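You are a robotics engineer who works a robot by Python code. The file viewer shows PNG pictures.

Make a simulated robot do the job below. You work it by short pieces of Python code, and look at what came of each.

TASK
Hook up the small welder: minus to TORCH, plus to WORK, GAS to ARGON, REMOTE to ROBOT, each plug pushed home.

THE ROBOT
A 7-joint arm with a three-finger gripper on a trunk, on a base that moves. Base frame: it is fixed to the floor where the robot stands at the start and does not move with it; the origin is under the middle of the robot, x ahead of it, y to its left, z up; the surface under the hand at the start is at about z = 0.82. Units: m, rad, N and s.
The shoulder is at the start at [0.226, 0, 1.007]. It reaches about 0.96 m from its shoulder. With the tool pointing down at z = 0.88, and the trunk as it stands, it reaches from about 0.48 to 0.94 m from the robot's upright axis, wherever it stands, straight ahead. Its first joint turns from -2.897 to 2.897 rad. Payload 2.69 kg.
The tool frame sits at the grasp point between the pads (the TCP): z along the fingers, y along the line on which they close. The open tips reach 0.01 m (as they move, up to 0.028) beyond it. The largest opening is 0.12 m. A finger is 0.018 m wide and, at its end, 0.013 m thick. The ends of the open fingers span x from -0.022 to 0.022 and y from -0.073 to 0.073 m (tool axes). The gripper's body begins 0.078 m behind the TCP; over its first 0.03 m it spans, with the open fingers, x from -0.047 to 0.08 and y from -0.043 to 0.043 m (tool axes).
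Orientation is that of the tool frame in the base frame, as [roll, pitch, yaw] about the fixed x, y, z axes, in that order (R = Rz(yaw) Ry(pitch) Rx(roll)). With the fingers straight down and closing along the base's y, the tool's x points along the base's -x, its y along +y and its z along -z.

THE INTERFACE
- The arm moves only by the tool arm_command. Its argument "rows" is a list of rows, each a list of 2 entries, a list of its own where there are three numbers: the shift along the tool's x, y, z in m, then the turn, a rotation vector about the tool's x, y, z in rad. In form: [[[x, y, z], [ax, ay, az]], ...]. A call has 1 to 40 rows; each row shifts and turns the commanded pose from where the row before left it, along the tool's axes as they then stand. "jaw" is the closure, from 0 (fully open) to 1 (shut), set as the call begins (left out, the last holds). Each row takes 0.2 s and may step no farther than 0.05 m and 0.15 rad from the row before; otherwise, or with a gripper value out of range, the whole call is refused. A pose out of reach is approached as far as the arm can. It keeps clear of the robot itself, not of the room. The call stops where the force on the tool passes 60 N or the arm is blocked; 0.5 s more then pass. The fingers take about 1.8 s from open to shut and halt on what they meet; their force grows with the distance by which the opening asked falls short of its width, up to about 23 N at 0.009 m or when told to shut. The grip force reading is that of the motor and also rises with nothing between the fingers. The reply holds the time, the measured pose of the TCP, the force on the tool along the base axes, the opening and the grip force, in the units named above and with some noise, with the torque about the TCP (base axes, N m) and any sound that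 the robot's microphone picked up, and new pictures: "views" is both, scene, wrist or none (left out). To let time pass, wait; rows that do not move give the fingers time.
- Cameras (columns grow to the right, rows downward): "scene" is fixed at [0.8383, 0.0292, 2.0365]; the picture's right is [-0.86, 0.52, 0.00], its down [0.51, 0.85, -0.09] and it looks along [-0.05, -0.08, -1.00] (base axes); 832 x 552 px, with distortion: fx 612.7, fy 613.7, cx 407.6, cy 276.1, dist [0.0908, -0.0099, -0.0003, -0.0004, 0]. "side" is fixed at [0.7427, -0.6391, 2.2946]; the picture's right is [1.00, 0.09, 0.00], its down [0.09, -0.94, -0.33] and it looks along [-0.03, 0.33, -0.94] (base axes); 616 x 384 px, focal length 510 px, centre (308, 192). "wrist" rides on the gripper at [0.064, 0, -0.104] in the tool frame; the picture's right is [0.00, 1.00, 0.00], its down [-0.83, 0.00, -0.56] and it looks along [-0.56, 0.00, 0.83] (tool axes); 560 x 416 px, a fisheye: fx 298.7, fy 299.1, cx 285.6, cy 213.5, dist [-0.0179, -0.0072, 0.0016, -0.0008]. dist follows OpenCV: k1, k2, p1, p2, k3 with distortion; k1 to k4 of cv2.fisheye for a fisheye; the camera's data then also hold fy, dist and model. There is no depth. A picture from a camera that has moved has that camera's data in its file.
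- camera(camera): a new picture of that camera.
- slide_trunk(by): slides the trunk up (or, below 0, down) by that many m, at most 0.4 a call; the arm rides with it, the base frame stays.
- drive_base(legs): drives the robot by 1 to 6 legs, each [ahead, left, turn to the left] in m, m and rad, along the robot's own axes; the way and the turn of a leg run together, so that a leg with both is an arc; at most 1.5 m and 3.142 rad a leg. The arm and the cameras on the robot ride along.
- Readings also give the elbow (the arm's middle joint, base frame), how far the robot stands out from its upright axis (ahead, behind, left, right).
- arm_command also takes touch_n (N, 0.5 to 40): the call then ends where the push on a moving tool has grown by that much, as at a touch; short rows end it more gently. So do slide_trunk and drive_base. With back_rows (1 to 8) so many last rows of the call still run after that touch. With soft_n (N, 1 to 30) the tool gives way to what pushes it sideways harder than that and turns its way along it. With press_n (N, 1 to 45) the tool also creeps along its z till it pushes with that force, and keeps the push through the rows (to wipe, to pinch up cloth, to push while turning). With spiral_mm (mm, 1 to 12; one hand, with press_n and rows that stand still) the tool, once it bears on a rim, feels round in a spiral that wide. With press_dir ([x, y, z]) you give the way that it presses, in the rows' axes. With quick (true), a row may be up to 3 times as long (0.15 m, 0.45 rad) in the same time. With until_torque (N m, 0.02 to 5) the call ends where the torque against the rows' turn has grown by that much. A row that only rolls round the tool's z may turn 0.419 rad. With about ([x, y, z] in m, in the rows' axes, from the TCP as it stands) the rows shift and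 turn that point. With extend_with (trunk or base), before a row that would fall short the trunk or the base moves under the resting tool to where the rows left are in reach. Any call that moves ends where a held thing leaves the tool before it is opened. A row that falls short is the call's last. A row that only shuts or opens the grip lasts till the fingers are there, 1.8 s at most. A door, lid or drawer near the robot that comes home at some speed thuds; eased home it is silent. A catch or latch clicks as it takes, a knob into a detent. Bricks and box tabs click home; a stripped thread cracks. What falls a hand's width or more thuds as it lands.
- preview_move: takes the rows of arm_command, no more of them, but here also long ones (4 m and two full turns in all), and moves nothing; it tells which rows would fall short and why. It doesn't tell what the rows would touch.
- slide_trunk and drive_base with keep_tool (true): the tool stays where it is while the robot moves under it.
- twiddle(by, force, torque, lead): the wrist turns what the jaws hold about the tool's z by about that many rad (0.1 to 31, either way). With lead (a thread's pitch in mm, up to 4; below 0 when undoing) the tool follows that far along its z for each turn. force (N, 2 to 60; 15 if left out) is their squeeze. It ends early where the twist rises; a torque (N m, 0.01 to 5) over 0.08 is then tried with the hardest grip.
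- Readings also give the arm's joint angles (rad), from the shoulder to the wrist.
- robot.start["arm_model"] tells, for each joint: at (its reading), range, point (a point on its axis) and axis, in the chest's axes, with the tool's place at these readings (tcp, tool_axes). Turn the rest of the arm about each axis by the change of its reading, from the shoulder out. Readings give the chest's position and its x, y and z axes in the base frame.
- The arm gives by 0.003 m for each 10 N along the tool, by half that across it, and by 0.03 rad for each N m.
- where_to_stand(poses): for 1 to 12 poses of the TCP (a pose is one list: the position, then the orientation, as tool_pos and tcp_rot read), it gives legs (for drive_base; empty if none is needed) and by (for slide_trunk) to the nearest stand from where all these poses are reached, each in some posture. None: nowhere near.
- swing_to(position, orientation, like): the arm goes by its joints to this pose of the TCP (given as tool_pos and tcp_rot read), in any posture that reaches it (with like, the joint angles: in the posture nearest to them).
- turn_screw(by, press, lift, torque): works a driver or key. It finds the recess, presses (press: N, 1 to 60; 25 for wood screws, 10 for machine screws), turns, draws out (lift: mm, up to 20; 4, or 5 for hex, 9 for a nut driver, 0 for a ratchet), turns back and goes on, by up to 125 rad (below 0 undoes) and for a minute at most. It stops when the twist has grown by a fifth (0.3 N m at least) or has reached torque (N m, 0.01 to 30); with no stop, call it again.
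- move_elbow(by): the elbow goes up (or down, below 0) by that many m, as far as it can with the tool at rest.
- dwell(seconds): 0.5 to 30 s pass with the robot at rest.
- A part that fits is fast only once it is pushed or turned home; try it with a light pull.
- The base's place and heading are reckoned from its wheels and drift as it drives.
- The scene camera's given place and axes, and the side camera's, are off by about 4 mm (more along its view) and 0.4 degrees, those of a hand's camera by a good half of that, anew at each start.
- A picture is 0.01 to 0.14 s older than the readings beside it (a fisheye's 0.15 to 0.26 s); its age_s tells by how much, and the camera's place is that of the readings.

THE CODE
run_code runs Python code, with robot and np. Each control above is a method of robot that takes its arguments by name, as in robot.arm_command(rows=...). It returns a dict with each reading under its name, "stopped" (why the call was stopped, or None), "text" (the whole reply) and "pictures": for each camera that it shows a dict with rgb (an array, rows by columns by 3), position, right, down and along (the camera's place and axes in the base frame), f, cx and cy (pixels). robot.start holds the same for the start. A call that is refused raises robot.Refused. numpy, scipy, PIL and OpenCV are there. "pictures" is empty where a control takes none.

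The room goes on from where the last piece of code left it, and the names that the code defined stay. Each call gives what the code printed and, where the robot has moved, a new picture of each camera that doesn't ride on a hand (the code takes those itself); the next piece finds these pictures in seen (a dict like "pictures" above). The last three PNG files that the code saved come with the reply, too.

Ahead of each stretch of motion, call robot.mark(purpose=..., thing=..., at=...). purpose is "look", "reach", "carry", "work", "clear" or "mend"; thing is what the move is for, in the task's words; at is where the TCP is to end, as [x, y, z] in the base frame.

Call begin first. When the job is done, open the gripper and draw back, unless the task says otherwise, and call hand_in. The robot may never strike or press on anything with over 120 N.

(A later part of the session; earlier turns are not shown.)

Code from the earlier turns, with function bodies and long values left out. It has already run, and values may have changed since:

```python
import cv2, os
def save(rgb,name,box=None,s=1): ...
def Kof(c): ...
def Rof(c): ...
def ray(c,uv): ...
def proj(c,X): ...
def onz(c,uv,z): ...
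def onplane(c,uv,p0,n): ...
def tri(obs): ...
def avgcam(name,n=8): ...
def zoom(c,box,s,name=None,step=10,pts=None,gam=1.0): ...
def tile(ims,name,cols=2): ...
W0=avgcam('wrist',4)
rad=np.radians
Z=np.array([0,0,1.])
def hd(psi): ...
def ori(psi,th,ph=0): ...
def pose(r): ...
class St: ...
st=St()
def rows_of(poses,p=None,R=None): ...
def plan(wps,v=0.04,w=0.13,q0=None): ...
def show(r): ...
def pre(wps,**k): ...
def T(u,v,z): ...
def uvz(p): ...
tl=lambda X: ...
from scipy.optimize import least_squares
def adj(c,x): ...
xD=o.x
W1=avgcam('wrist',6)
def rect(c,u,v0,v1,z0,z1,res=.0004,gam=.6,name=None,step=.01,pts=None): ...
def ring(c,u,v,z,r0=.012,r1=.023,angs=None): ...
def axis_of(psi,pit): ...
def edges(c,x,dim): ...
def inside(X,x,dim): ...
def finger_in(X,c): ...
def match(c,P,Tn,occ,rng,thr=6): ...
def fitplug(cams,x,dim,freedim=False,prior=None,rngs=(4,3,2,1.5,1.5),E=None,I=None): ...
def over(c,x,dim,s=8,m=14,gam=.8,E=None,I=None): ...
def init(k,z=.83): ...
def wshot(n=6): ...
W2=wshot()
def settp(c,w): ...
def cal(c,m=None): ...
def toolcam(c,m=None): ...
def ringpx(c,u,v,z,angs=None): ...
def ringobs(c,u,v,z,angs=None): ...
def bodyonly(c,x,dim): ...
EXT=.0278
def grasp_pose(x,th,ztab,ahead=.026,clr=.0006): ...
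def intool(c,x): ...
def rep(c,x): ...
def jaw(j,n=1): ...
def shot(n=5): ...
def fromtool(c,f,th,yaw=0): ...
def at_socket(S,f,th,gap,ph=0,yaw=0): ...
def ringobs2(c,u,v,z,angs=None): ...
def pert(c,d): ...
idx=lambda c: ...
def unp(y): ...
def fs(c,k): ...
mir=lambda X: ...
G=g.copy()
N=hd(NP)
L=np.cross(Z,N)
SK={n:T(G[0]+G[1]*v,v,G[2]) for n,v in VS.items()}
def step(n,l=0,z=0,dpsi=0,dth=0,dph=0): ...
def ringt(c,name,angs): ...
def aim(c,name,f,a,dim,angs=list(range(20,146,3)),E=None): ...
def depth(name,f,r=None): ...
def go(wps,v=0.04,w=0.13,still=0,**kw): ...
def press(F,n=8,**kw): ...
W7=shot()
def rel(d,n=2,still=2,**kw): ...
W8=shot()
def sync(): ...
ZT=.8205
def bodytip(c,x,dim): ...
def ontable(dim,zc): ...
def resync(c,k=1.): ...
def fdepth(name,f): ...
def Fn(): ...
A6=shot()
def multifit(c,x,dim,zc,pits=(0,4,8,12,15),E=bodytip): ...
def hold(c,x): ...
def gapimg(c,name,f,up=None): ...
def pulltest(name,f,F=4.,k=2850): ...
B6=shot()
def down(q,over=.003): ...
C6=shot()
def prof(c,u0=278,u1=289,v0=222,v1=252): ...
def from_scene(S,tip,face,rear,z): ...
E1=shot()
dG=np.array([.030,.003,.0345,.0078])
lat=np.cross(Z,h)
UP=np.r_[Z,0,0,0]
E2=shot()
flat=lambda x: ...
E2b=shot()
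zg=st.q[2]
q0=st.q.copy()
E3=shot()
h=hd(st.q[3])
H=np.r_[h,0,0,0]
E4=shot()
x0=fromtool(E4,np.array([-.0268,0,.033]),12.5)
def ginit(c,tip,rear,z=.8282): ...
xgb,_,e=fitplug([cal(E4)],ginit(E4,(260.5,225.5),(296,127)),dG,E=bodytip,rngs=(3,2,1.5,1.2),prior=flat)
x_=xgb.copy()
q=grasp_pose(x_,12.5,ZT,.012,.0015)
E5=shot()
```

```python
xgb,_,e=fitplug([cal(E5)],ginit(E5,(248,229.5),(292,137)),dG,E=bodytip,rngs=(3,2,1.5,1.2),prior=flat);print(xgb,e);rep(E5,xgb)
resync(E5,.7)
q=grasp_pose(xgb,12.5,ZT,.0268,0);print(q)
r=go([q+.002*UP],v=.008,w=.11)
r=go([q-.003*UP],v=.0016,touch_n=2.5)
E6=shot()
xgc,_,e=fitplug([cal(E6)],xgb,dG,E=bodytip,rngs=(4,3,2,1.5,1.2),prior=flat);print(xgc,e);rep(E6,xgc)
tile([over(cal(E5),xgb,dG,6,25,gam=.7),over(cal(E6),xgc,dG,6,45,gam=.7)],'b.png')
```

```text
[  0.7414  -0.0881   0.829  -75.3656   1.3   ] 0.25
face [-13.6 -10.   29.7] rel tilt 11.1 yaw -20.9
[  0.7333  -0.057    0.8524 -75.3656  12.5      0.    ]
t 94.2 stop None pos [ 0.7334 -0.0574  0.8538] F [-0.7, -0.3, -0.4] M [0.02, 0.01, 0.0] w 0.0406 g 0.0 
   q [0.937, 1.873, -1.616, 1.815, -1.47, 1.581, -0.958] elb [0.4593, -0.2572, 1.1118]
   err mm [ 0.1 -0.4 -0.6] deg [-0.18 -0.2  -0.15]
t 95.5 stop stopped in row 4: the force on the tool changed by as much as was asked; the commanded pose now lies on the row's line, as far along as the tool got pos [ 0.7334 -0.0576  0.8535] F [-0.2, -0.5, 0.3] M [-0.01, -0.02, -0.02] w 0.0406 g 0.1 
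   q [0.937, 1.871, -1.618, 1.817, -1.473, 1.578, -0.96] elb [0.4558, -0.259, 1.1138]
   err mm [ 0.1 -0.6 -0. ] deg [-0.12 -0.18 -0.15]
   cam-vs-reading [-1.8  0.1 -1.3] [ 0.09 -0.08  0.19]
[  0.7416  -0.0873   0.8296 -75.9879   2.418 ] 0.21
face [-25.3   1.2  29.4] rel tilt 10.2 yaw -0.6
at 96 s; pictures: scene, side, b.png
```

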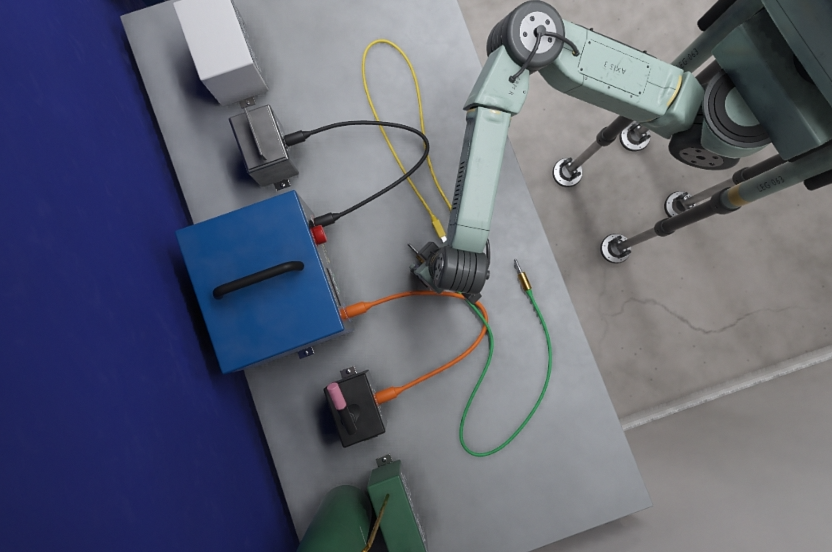

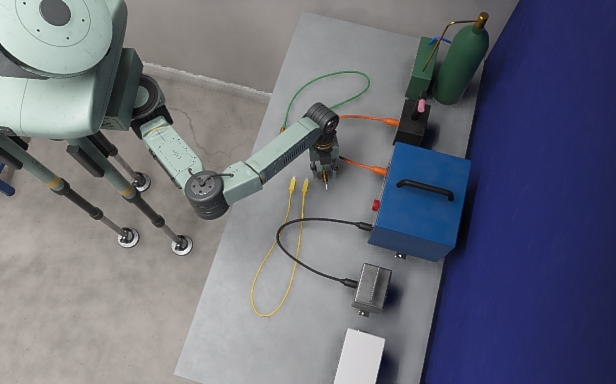

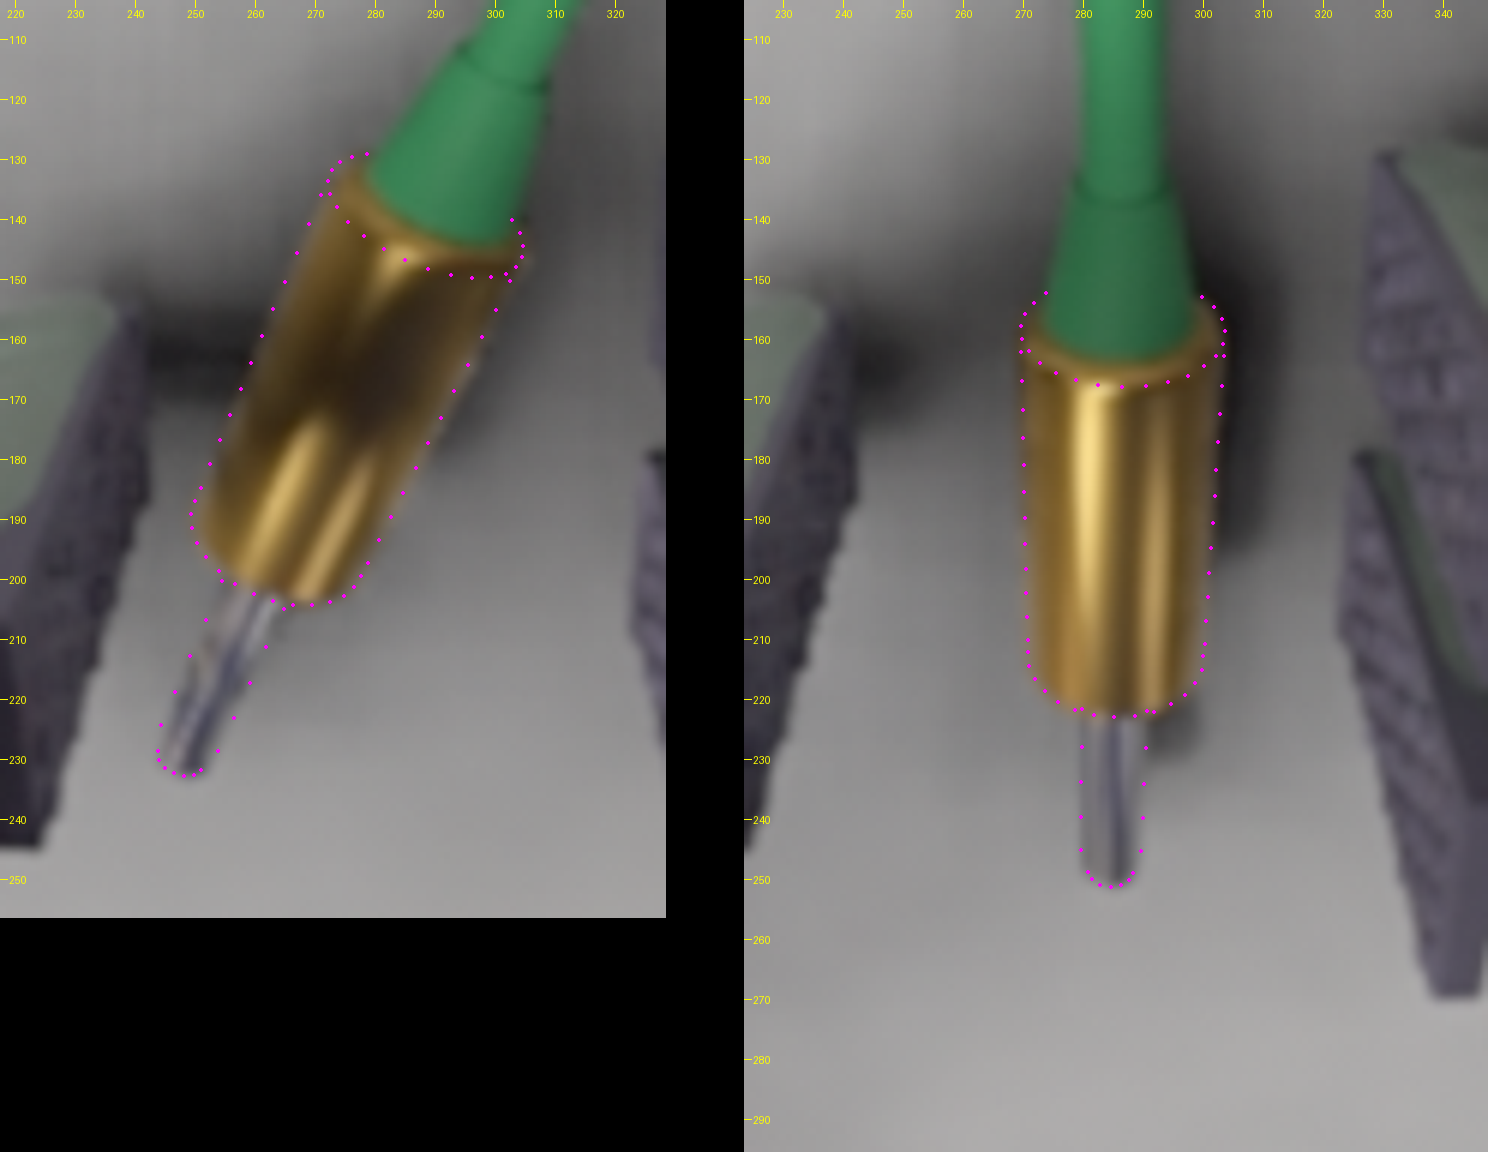

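```python
for pt in(0,3,6):
    x0=xgc.copy();x0[4]=pt;o=fitplug([cal(E6)],x0,dG,E=bodytip,rngs=(3,2,1.5,1.2),prior=ontable(dG,.8282));print(pt,o[0],o[2])
o=fitplug([cal(E5),cal(E6)],xgc,dG,True,E=bodytip,rngs=(2,1.5,1.2));print(o)
Sn=avgcam('scene',6);Dn=adj(avgcam('side',6),xD)
print('tip W',tri([(cal(W0),(206.5,193.3)),(cal(W1),(179.8,61.5)),(cal(W2),(84.3,189.5))]),tri([(cal(W0),(220.5,161.3)),(cal(W1),(166,11)),(cal(W2),(40.8,174))]))
def lm(c,vs,us):
    cc=cal(c);sr=[(-.0350,.0060),(-.0003,.0078),(.0295,.0026)]
    def res(y):
        x=np.r_[y[:2],.8283+.035*np.sin(rad(max(y[3],0))),y[2:]];a=axis_of(*x[3:]);up=np.cross(a,np.cross(Z,hd(x[3])))
        return np.ravel([proj(cc,x[:3]+s*a+r*up)-[u,v] for (s,r),u,v in zip(sr,us,vs)])
    p=onz(cc,(us[1],vs[1]),.836);o=least_squares(res,[p[0],p[1],np.degrees(np.arctan2(*(-c['tp'][1][:2,0])[::-1])),1],x_scale=[.001,.001,1,1]);print(o.x,o.fun.round(1))
lm(E1,(77.3,140,176),(285,284.5,284));lm(E2,(133.7,197.3,228.8),(290,289.3,288.3));lm(E6,(164.5,222.8,251.3),(286.3,285.3,284.7))
tile([zoom(Sn,(395,230,435,275),12),zoom(Dn,(310,165,345,200),14)],'a.png')
```

```text
0 [  0.7415  -0.0873   0.8297 -75.9635   2.4768] 0.22
3 [  0.7416  -0.0873   0.8297 -75.9992   2.4805] 0.22
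6 [  0.7416  -0.0873   0.8296 -75.9649   2.4435] 0.21
(array([  0.7419,  -0.0886,   0.8281, -76.1473,   3.7055]), array([0.0293, 0.0034, 0.0343, 0.0078]), np.float64(0.36))
tip W (array([0.6479, 0.0444, 0.8265]), [array([-0.1,  0.3]), array([ 0.1, -1. ]), array([0.2, 0.4])]) (array([0.6093, 0.0649, 0.8283]), [array([0.4, 0.3]), array([-0.2, -0.9]), array([0.5, 0.6])])
[  0.6985  -0.0163 -95.4929  -0.6684] [ 0.   0.2 -0.1 -0.4  0.   0.1]
[  0.7046  -0.0008 -95.606   -0.259 ] [ 0.1  0.1 -0.1 -0.2  0.1  0.1]
[  0.7414  -0.0871 -75.7736   2.5951] [-0.   0.   0.  -0.1 -0.   0. ]
at 96 s; pictures: a.png
```

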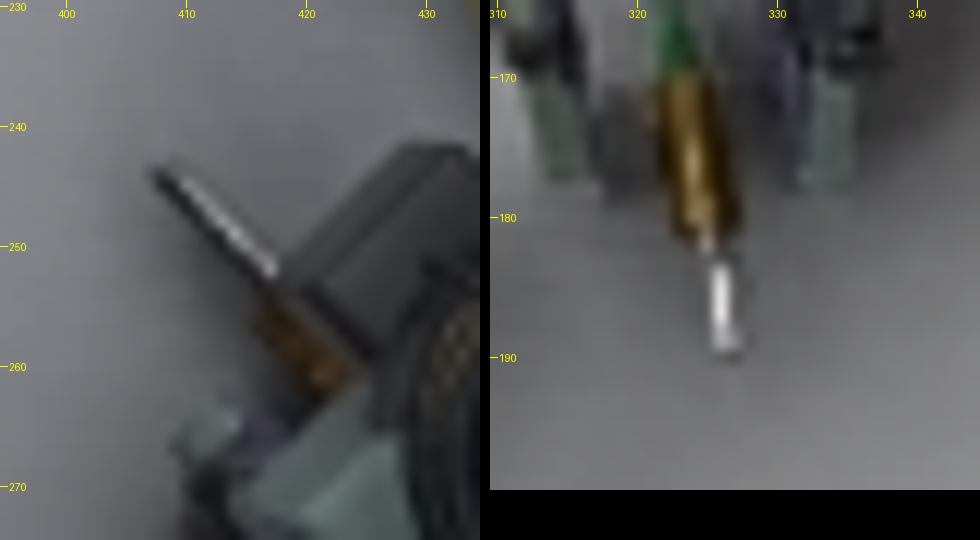

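```python
resync(E6,1.);xgc[4]=2.9;xgc[2]=.830
zt=st.q[2]-EXT*np.cos(rad(12.5))-.022*np.sin(rad(12.5))
q=grasp_pose(xgc,15.7,zt,.0272,.0001);print(q,st.q)
r=go([q],v=.003,w=.06)
E7=shot()
xgd,_,e=fitplug([cal(E7)],xgc,dG,E=bodytip,rngs=(3,2,1.5,1.2),prior=ontable(dG,.8282));print(xgd,e);rep(E7,xgd)
f,a,th=hold(E7,xgd)
jaw(1);E8=shot()
tile([over(cal(E7),xgd,dG,7,25,gam=.7),over(cal(E8),fromtool(E8,f,th),dG,7,25,gam=.7)],'b.png')
```

```text
[  0.7333  -0.0541   0.8537 -75.9879  15.7      0.    ] [  0.7325  -0.0575   0.8528 -75.3656  12.5      0.    ]
t 96.5 stop None pos [ 0.7339 -0.0532  0.8542] F [0.3, 0.1, 0.1] M [0.02, -0.03, -0.02] w 0.0406 g 0.1 
   q [0.904, 1.892, -1.637, 1.82, -1.492, 1.597, -0.916] elb [0.4659, -0.2459, 1.1201]
   err mm [0.6 0.9 0.5] deg [ 0.04 -0.14 -0.09]
   cam-vs-reading [-0.3  0.2  0.1] [-0.01  0.11  0.07]
[  0.7418  -0.0866   0.8299 -76.3728   2.7815] 0.19
face [-26.6  -0.3  32.8] rel tilt 12.9 yaw -0.3
t 97.5 stop None pos [ 0.7332 -0.0539  0.853 ] F [-0.3, 0.0, 0.3] M [0.0, 0.04, 0.0] w 0.0159 g 23.1 
   q [0.906, 1.892, -1.637, 1.822, -1.492, 1.595, -0.918] elb [0.4658, -0.25, 1.1191]
   cam-vs-reading [ 0.1 -0.5  0.4] [-0.01 -0.03 -0.02]
at 98 s; pictures: scene, side, b.png
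```

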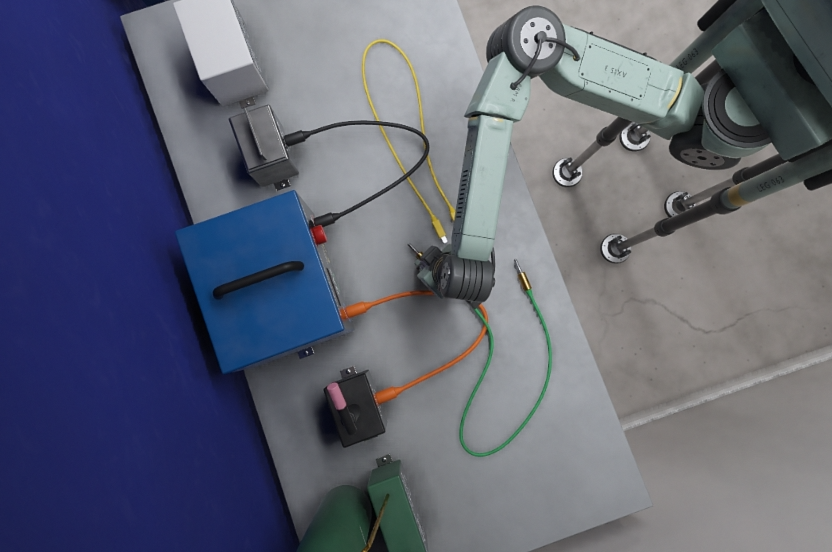

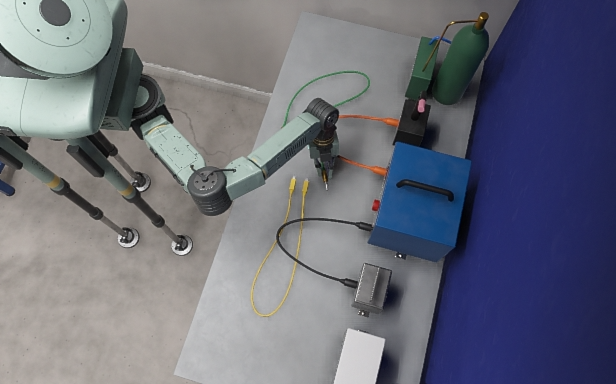

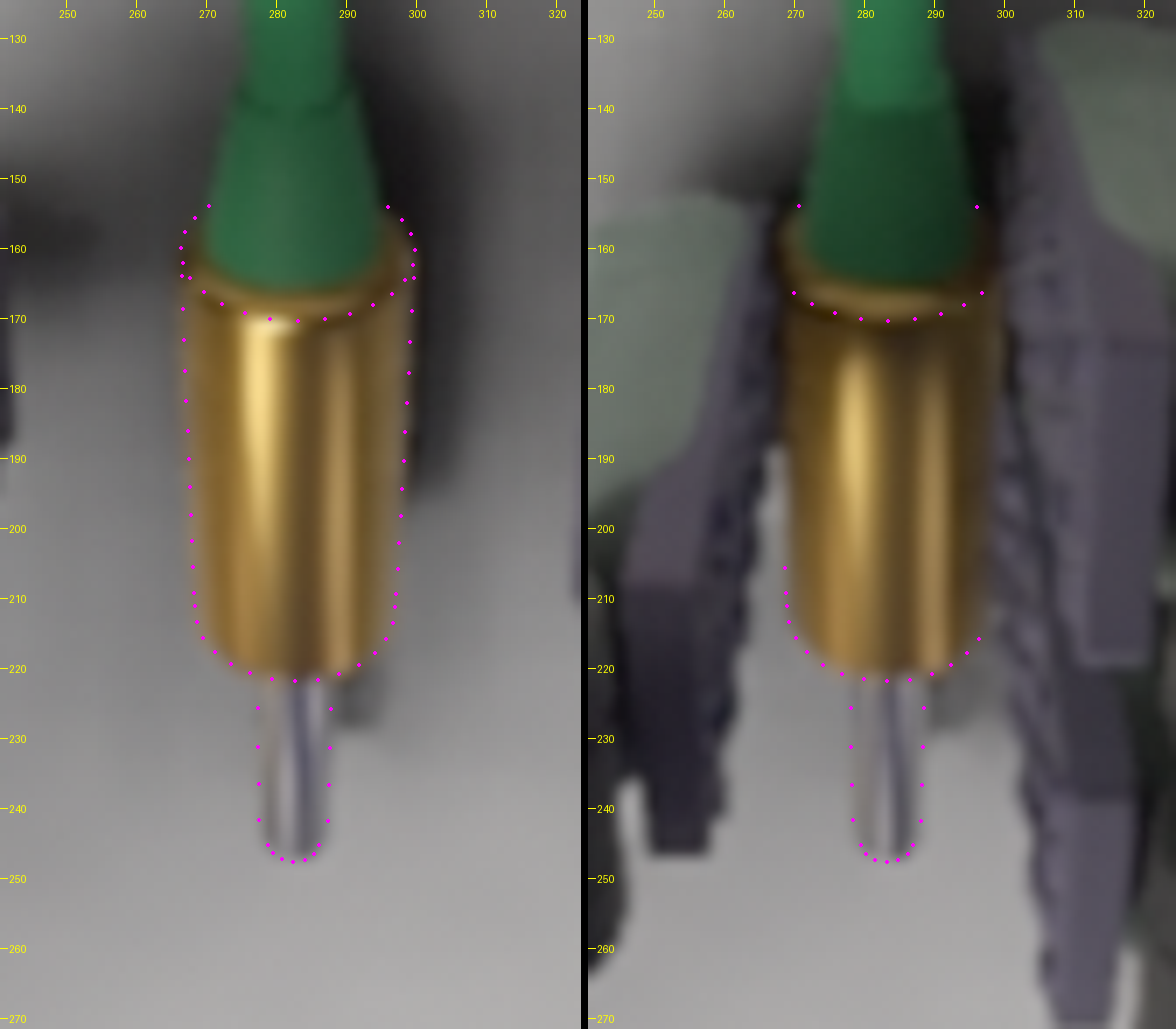

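```python
resync(E8,.7)
qa=at_socket(SK['gas']+.0012*L,f,th,.030+.012);print(qa)
robot.mark(purpose='carry',thing='green hose, plug for GAS',at=qa[:3].tolist())
r=go([[.742,-.072,.868,-66,15],[.785,-.098,.888,-24,th],qa],v=.018,w=.12,still=1)
E9=shot();aim(E9,'gas',f,a,dG,list(range(40,146,3)))
zoom(E9,(0,0,560,416),2.4,'b.png',20)
```

```text
[  0.8335  -0.1027   0.8951 -10.8     12.9106   0.    ]
t 100.3 stop None pos [ 0.8345 -0.1022  0.8944] F [-0.4, 0.4, -0.4] M [-0.01, -0.03, -0.02] w 0.0159 g 23.1 
   q [0.932, 1.803, -1.52, 1.501, -1.504, 1.473, -2.37] elb [0.4626, -0.2601, 1.0934]
   err mm [ 1.   0.5 -0.7] deg [-0.19 -0.24  0.13]
   cam-vs-reading [ 1.  -0.7  1. ] [ 0.01  0.   -0.18]
socket-tip: map [10.4 -1.6 -0.1] ring on plane [10.4 -0.8 -0.2] ring by size [12.3 -0.8 -1.5] 36 0.02
axis [-10.7586   0.2657]
at 101 s; pictures: scene, side, a.png, b.png
```

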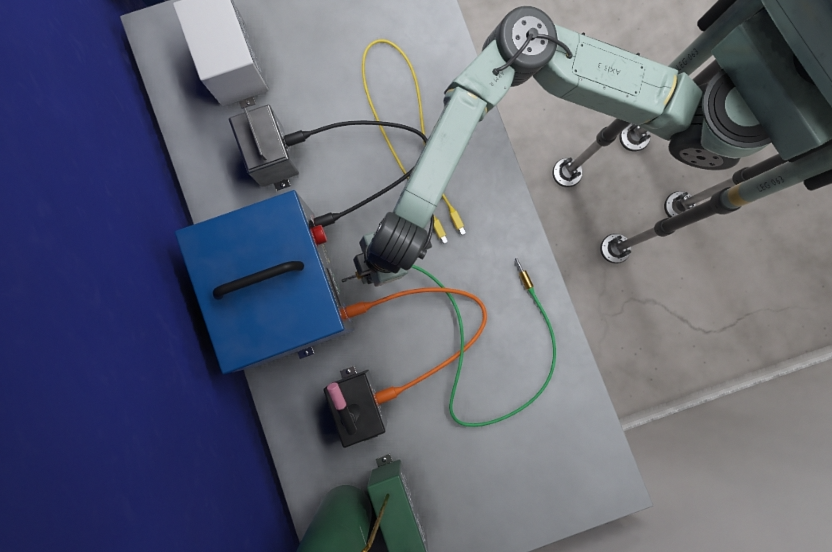

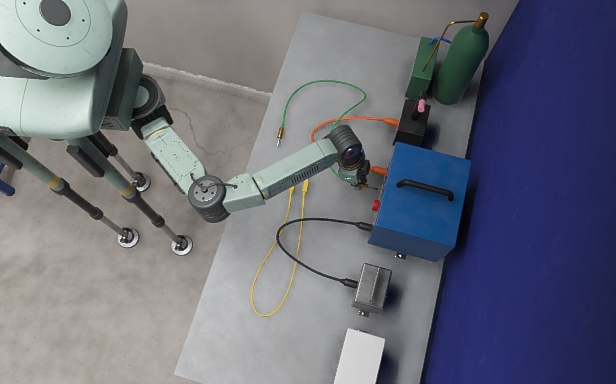

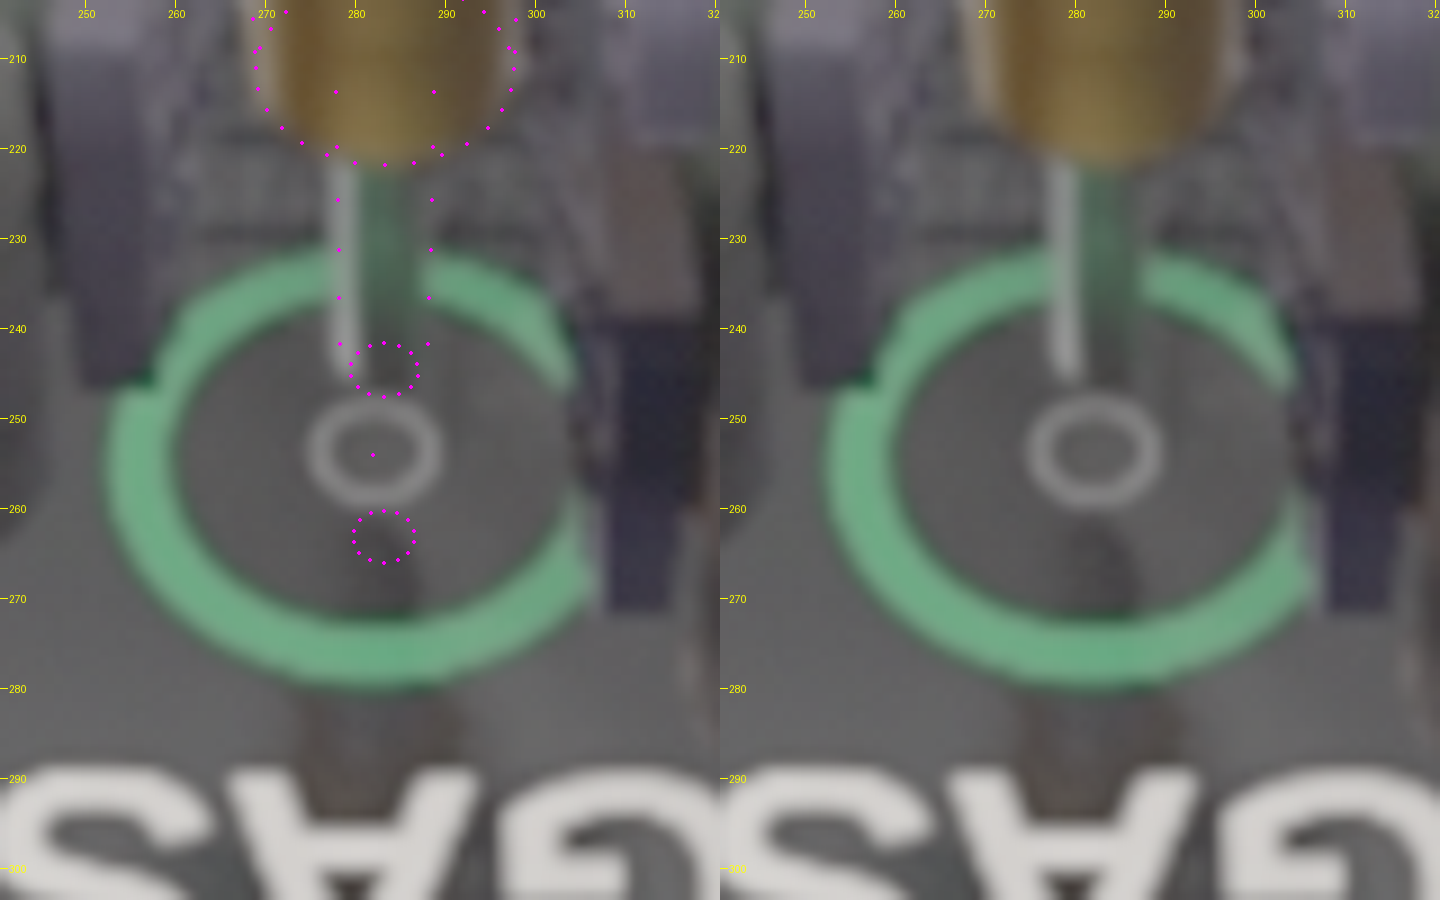

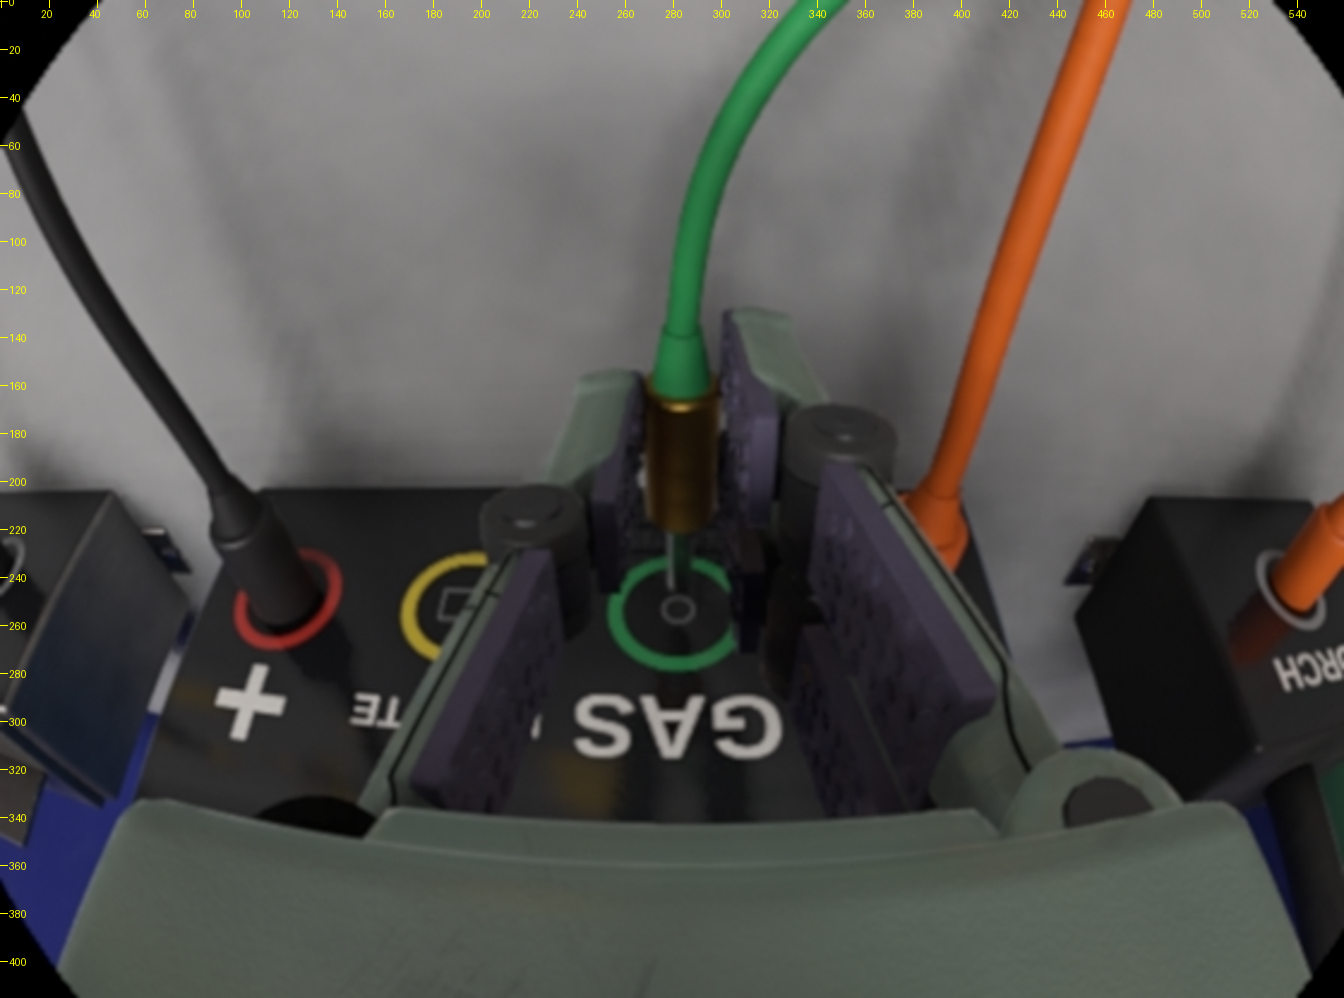

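```python
robot.mark(purpose='work',thing='green plug into GAS',at=step(.041)[:3].tolist())
r=go([step(.007,-.0004,-.0003),step(.038,-.0004,-.0003)],v=.0035,touch_n=7);depth('gas',f)
E10=shot();over(cal(E10),fromtool(E10,f,th),dG,6,45,gam=.5).save('b.png')
```

```text
t 103.5 stop stopped in row 12: the force on the tool changed by as much as was asked; the commanded pose now lies on the row's line, as far along as the tool got pos [ 0.8636 -0.1094  0.8941] F [2.6, 1.9, -0.8] M [0.03, -0.07, 0.05] w 0.0159 g 23.3 
   q [0.859, 1.791, -1.536, 1.353, -1.503, 1.478, -2.452] elb [0.4816, -0.242, 1.0896]
   err mm [-0.1 -0.3 -0.7] deg [0.05 0.07 0.35]
   face-socket (n,l,z) mm [-11.2   0.4  -1. ] F(n,l,z) [ 2.2  2.4 -0.8] ["stopped in row 12: the force on the tool changed by as much as was asked; the commanded pose now lies on the row's line, as far along as the tool got"]
   cam-vs-reading [-0.8  0.4  0.9] [ 0.07  0.04 -0.06]
at 103 s; pictures: scene, side, b.png
```

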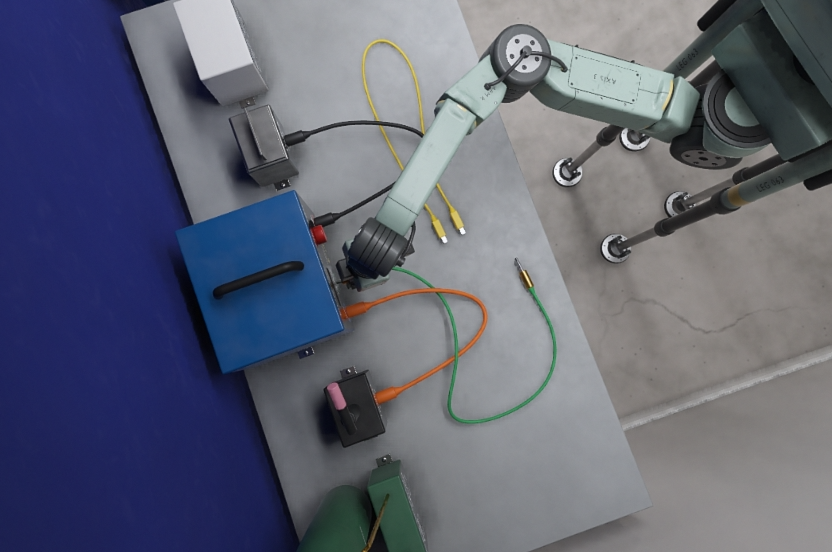

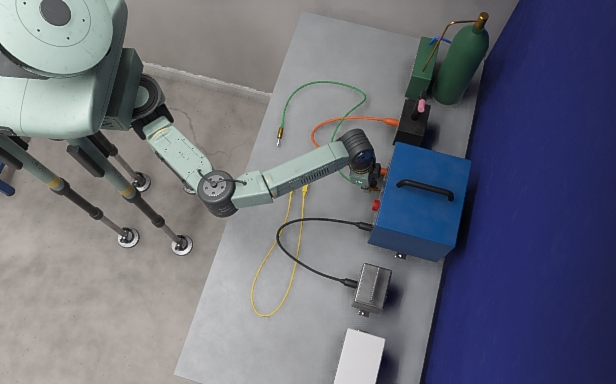

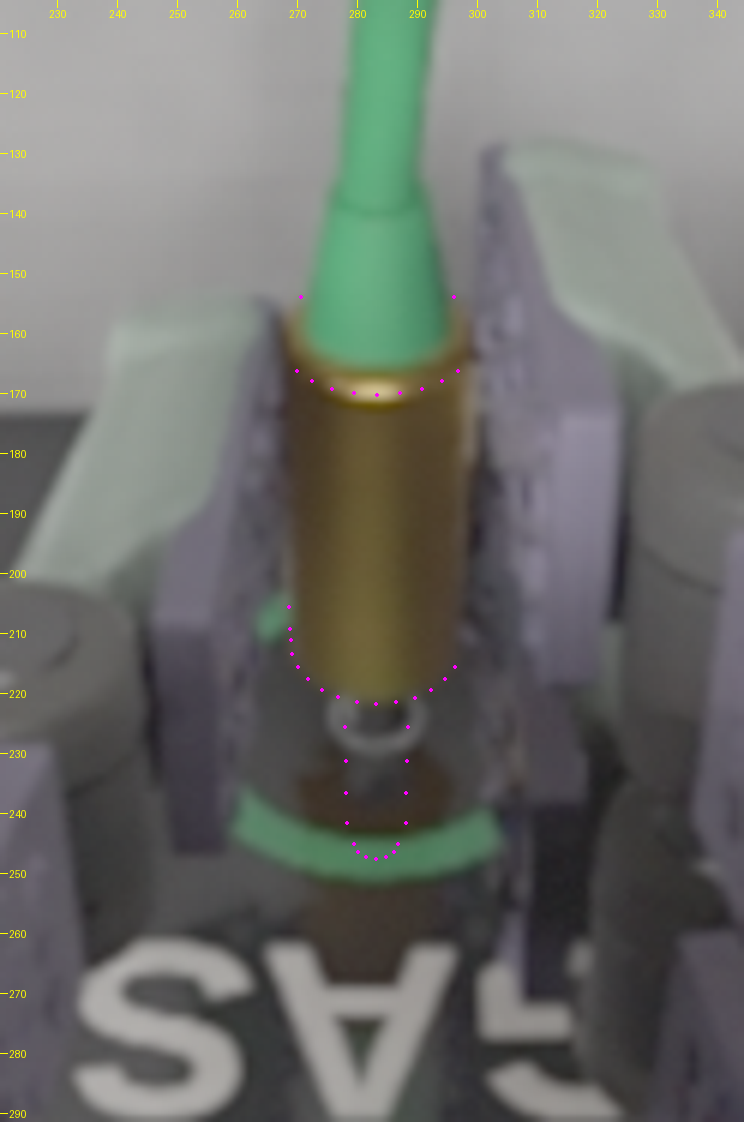

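```python
r=press(24,10);depth('gas',f)
def gapimg(c,name,f,half=50):
    p,R=c['tp'];cc=cal(c);F=p+R@f;w=np.cross(N,R[:,1]);w/=np.linalg.norm(w);yy=np.cross(w,N)
    gs=np.arange(-.008,.014,.0001);an=rad(np.arange(-24,25,3))
    X=F+gs[:,None,None]*N+G[3]*(np.cos(an)[None,:,None]*w+np.sin(an)[None,:,None]*yy);m=proj(cc,X).astype(np.float32)
    g=cv2.remap(np.asarray(c['rgb'],np.float32).max(2),m[...,0],m[...,1],cv2.INTER_LINEAR).mean(1)
    k=40+g[40:150].argmax();lo=(g[k]+max(g[max(k-55,0):k].min(),g[k:k+55].min()))/2;i=j=k
    while i>0 and g[i]>lo:i-=1
    while j<len(g)-1 and g[j]>lo:j+=1
    print('   gap by picture mm',round((gs[i]+gs[j])/2*1e3,2),'band',round((gs[j]-gs[i])*1e3,1))
E11=shot();gapimg(E11,'gas',f);over(cal(E11),fromtool(E11,f,th),dG,6,45,gam=.5).save('b.png')
```

```text
t 106.0 stop None pos [ 0.8766 -0.1114  0.8971] F [-16.8, 3.2, 2.8] M [0.09, 0.47, 0.0] w 0.0159 g 22.5 
   q [0.808, 1.785, -1.545, 1.255, -1.497, 1.496, -2.499] elb [0.4947, -0.2335, 1.0846]
   face-socket (n,l,z) mm [1.5 0.9 1.4] F(n,l,z) [-17.1  -0.    2.8] ['mean force: [-12.44, 3.29, 0.29]', 'heard: snap']
   cam-vs-reading [ 0.5  0.7 -1.9] [ 0.12 -0.05 -0.08]
   gap by picture mm -3.05 band 4.9
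at 106 s; pictures: scene, side, b.png
```

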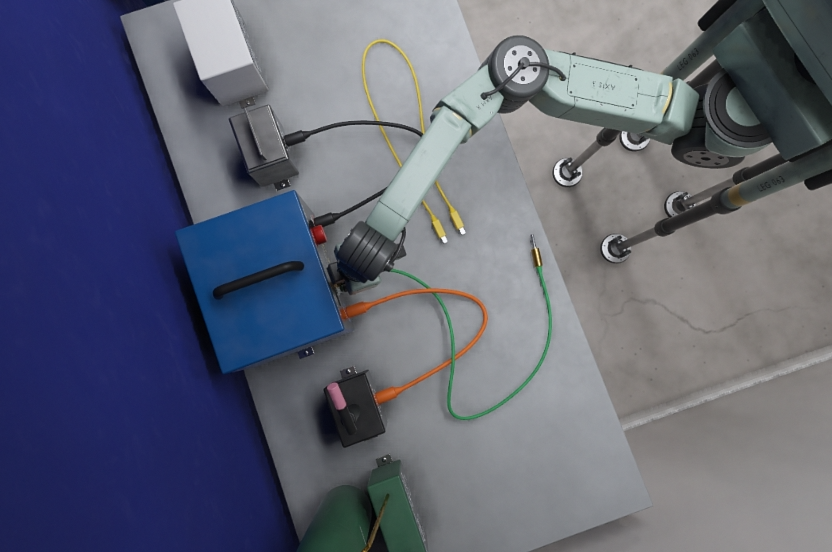

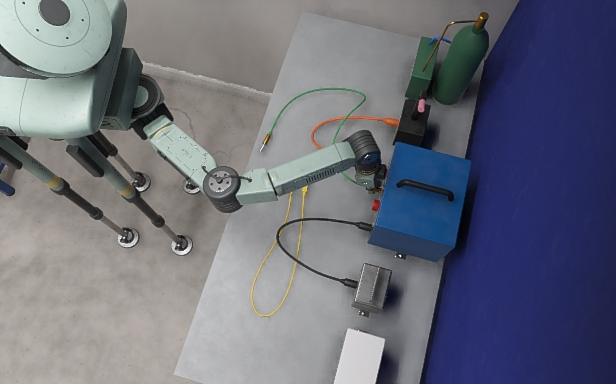

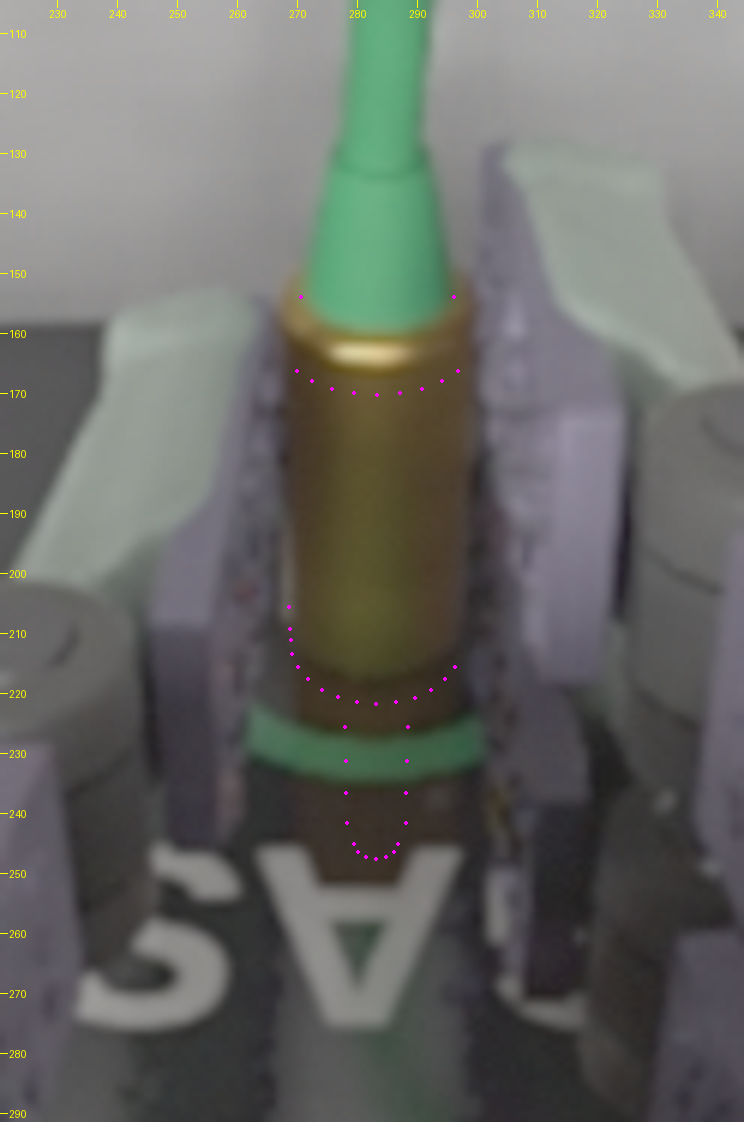

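```python
S1=robot.camera(camera='scene')['pictures']['scene']
f2=f-.0038*a
pulltest('gas',f2,F=3.5,k=2900)
E12=shot(3);gapimg(E12,'gas',f2);sync()
Sn=avgcam('scene',2)
tile([zoom(seen['scene'],(505,215,575,295),7),zoom(Sn,(505,215,575,295),7),over(cal(E12),fromtool(E12,f2,th),dG,4,25,gam=.5)],'a.png',3)
```

```text
t 107.3 stop None pos [ 0.8764 -0.1111  0.8962] F [-1.1, 0.3, 0.8] M [0.01, 0.07, 0.01] w 0.0159 g 23.0 
   q [0.824, 1.785, -1.543, 1.285, -1.506, 1.478, -2.484] elb [0.4897, -0.233, 1.0837]
   face-socket (n,l,z) mm [-2.1  1.1  1.1] F(n,l,z) [-1.1  0.1  0.8] ['mean force: [-1.17, 0.79, 1.08]']
t 108.0 stop None pos [ 0.8762 -0.1111  0.8961] F [6.4, 0.3, -0.2] M [-0.04, -0.11, 0.04] w 0.0159 g 23.2 
   q [0.831, 1.787, -1.541, 1.297, -1.51, 1.471, -2.478] elb [0.4927, -0.2376, 1.0844]
   face-socket (n,l,z) mm [-2.1  1.1  1.3] F(n,l,z) [ 6.2  1.5 -0.2] ['mean force: [5.74, 0.14, -0.22]']
   cam-vs-reading [ 0.1  0.8 -1. ] [0.01 0.1  0.01]
   gap by picture mm 0.7 band 5.0
at 108 s; pictures: scene, side, a.png
```

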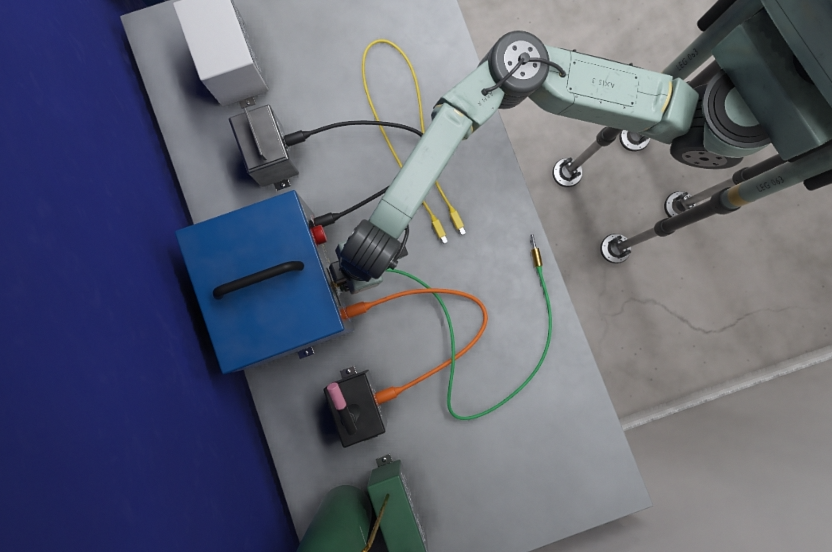

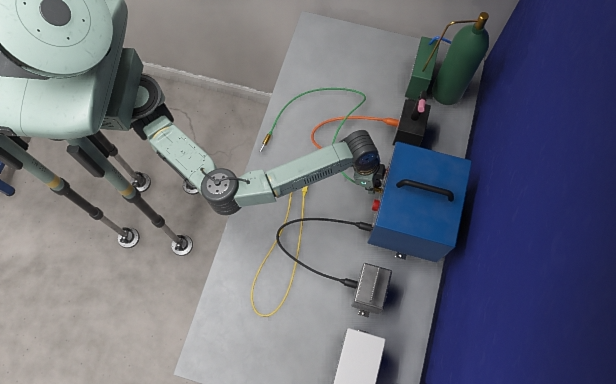

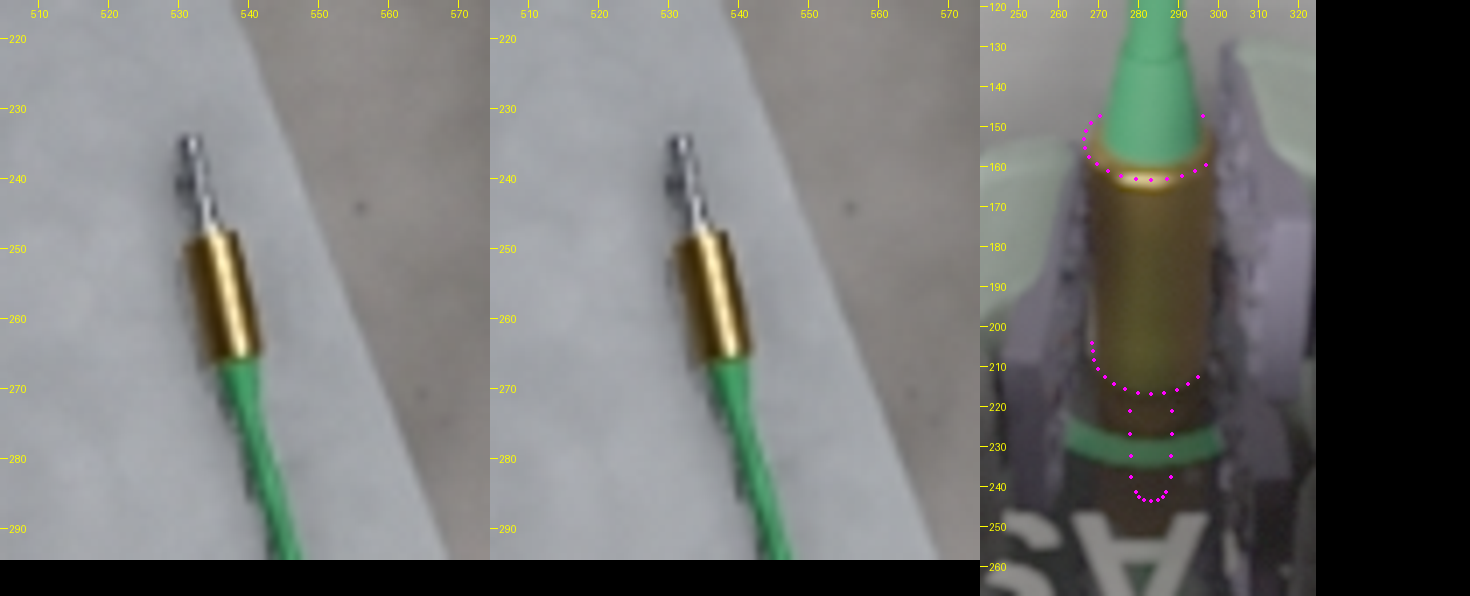

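```python
for c,n,ff in((W8,'torch',(-25.9,0,27.6)),(A6,'minus',(-26.4,0,31)),(B6,'plus',(-26,0,31.1)),(C6,'work',(-26.4,0,27.9)),(W7,'torch early',(-25.9,0,27.6))): print(n,end='');gapimg(c,n,np.array(ff)/1e3)
gapimg(E10,'gas',f);gapimg(E11,'gas',f2);E12=shot(10);gapimg(E12,'gas',f2)
def st_(c,box,s): 
    d=dict(c);d['rgb']=np.asarray(c['rgb'])*4;return zoom(d,box,s,gam=.8,step=5)
tile([st_(E10,(255,195,312,260),10),st_(E12,(255,195,312,260),10),st_(A6,(255,195,312,260),10)],'a.png',3)
xg2=from_scene(Sn,(531.4,233.8),(534.3,248.3),(538,266),.828);print(xg2,uvz(xg2[:3]),uvz(onz(Sn,(553,256),.82)))
q=grasp_pose(xg2,13,ZT,.028,0)
for ph in(15,22,28):
    print(ph,end=' ');pre([step(-.01,0,.03),q+.03*UP,[.72,.16,.92,-50,13,8],at_socket(SK['argon'],f,13,-.014,ph=ph)])
```

```text
torch   gap by picture mm 0.75 band 4.5
minus   gap by picture mm 0.85 band 5.5
plus   gap by picture mm 0.2 band 5.4
work   gap by picture mm 0.95 band 5.7
torch early   gap by picture mm 2.0 band 4.6
   gap by picture mm 6.9 band 0.0
   gap by picture mm 0.65 band 4.9
   cam-vs-reading [ 0.1  0.8 -1. ] [0.01 0.1  0.01]
   gap by picture mm 0.7 band 5.0
[   0.5398    0.0198    0.828  -110.5044    0.    ] [0.5261 0.1224 0.828 ] [0.495  0.1491 0.82  ]
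15 every row is in reach
22 every row is in reach
28 every row is in reach
at 108 s; pictures: scene, side, a.png
```

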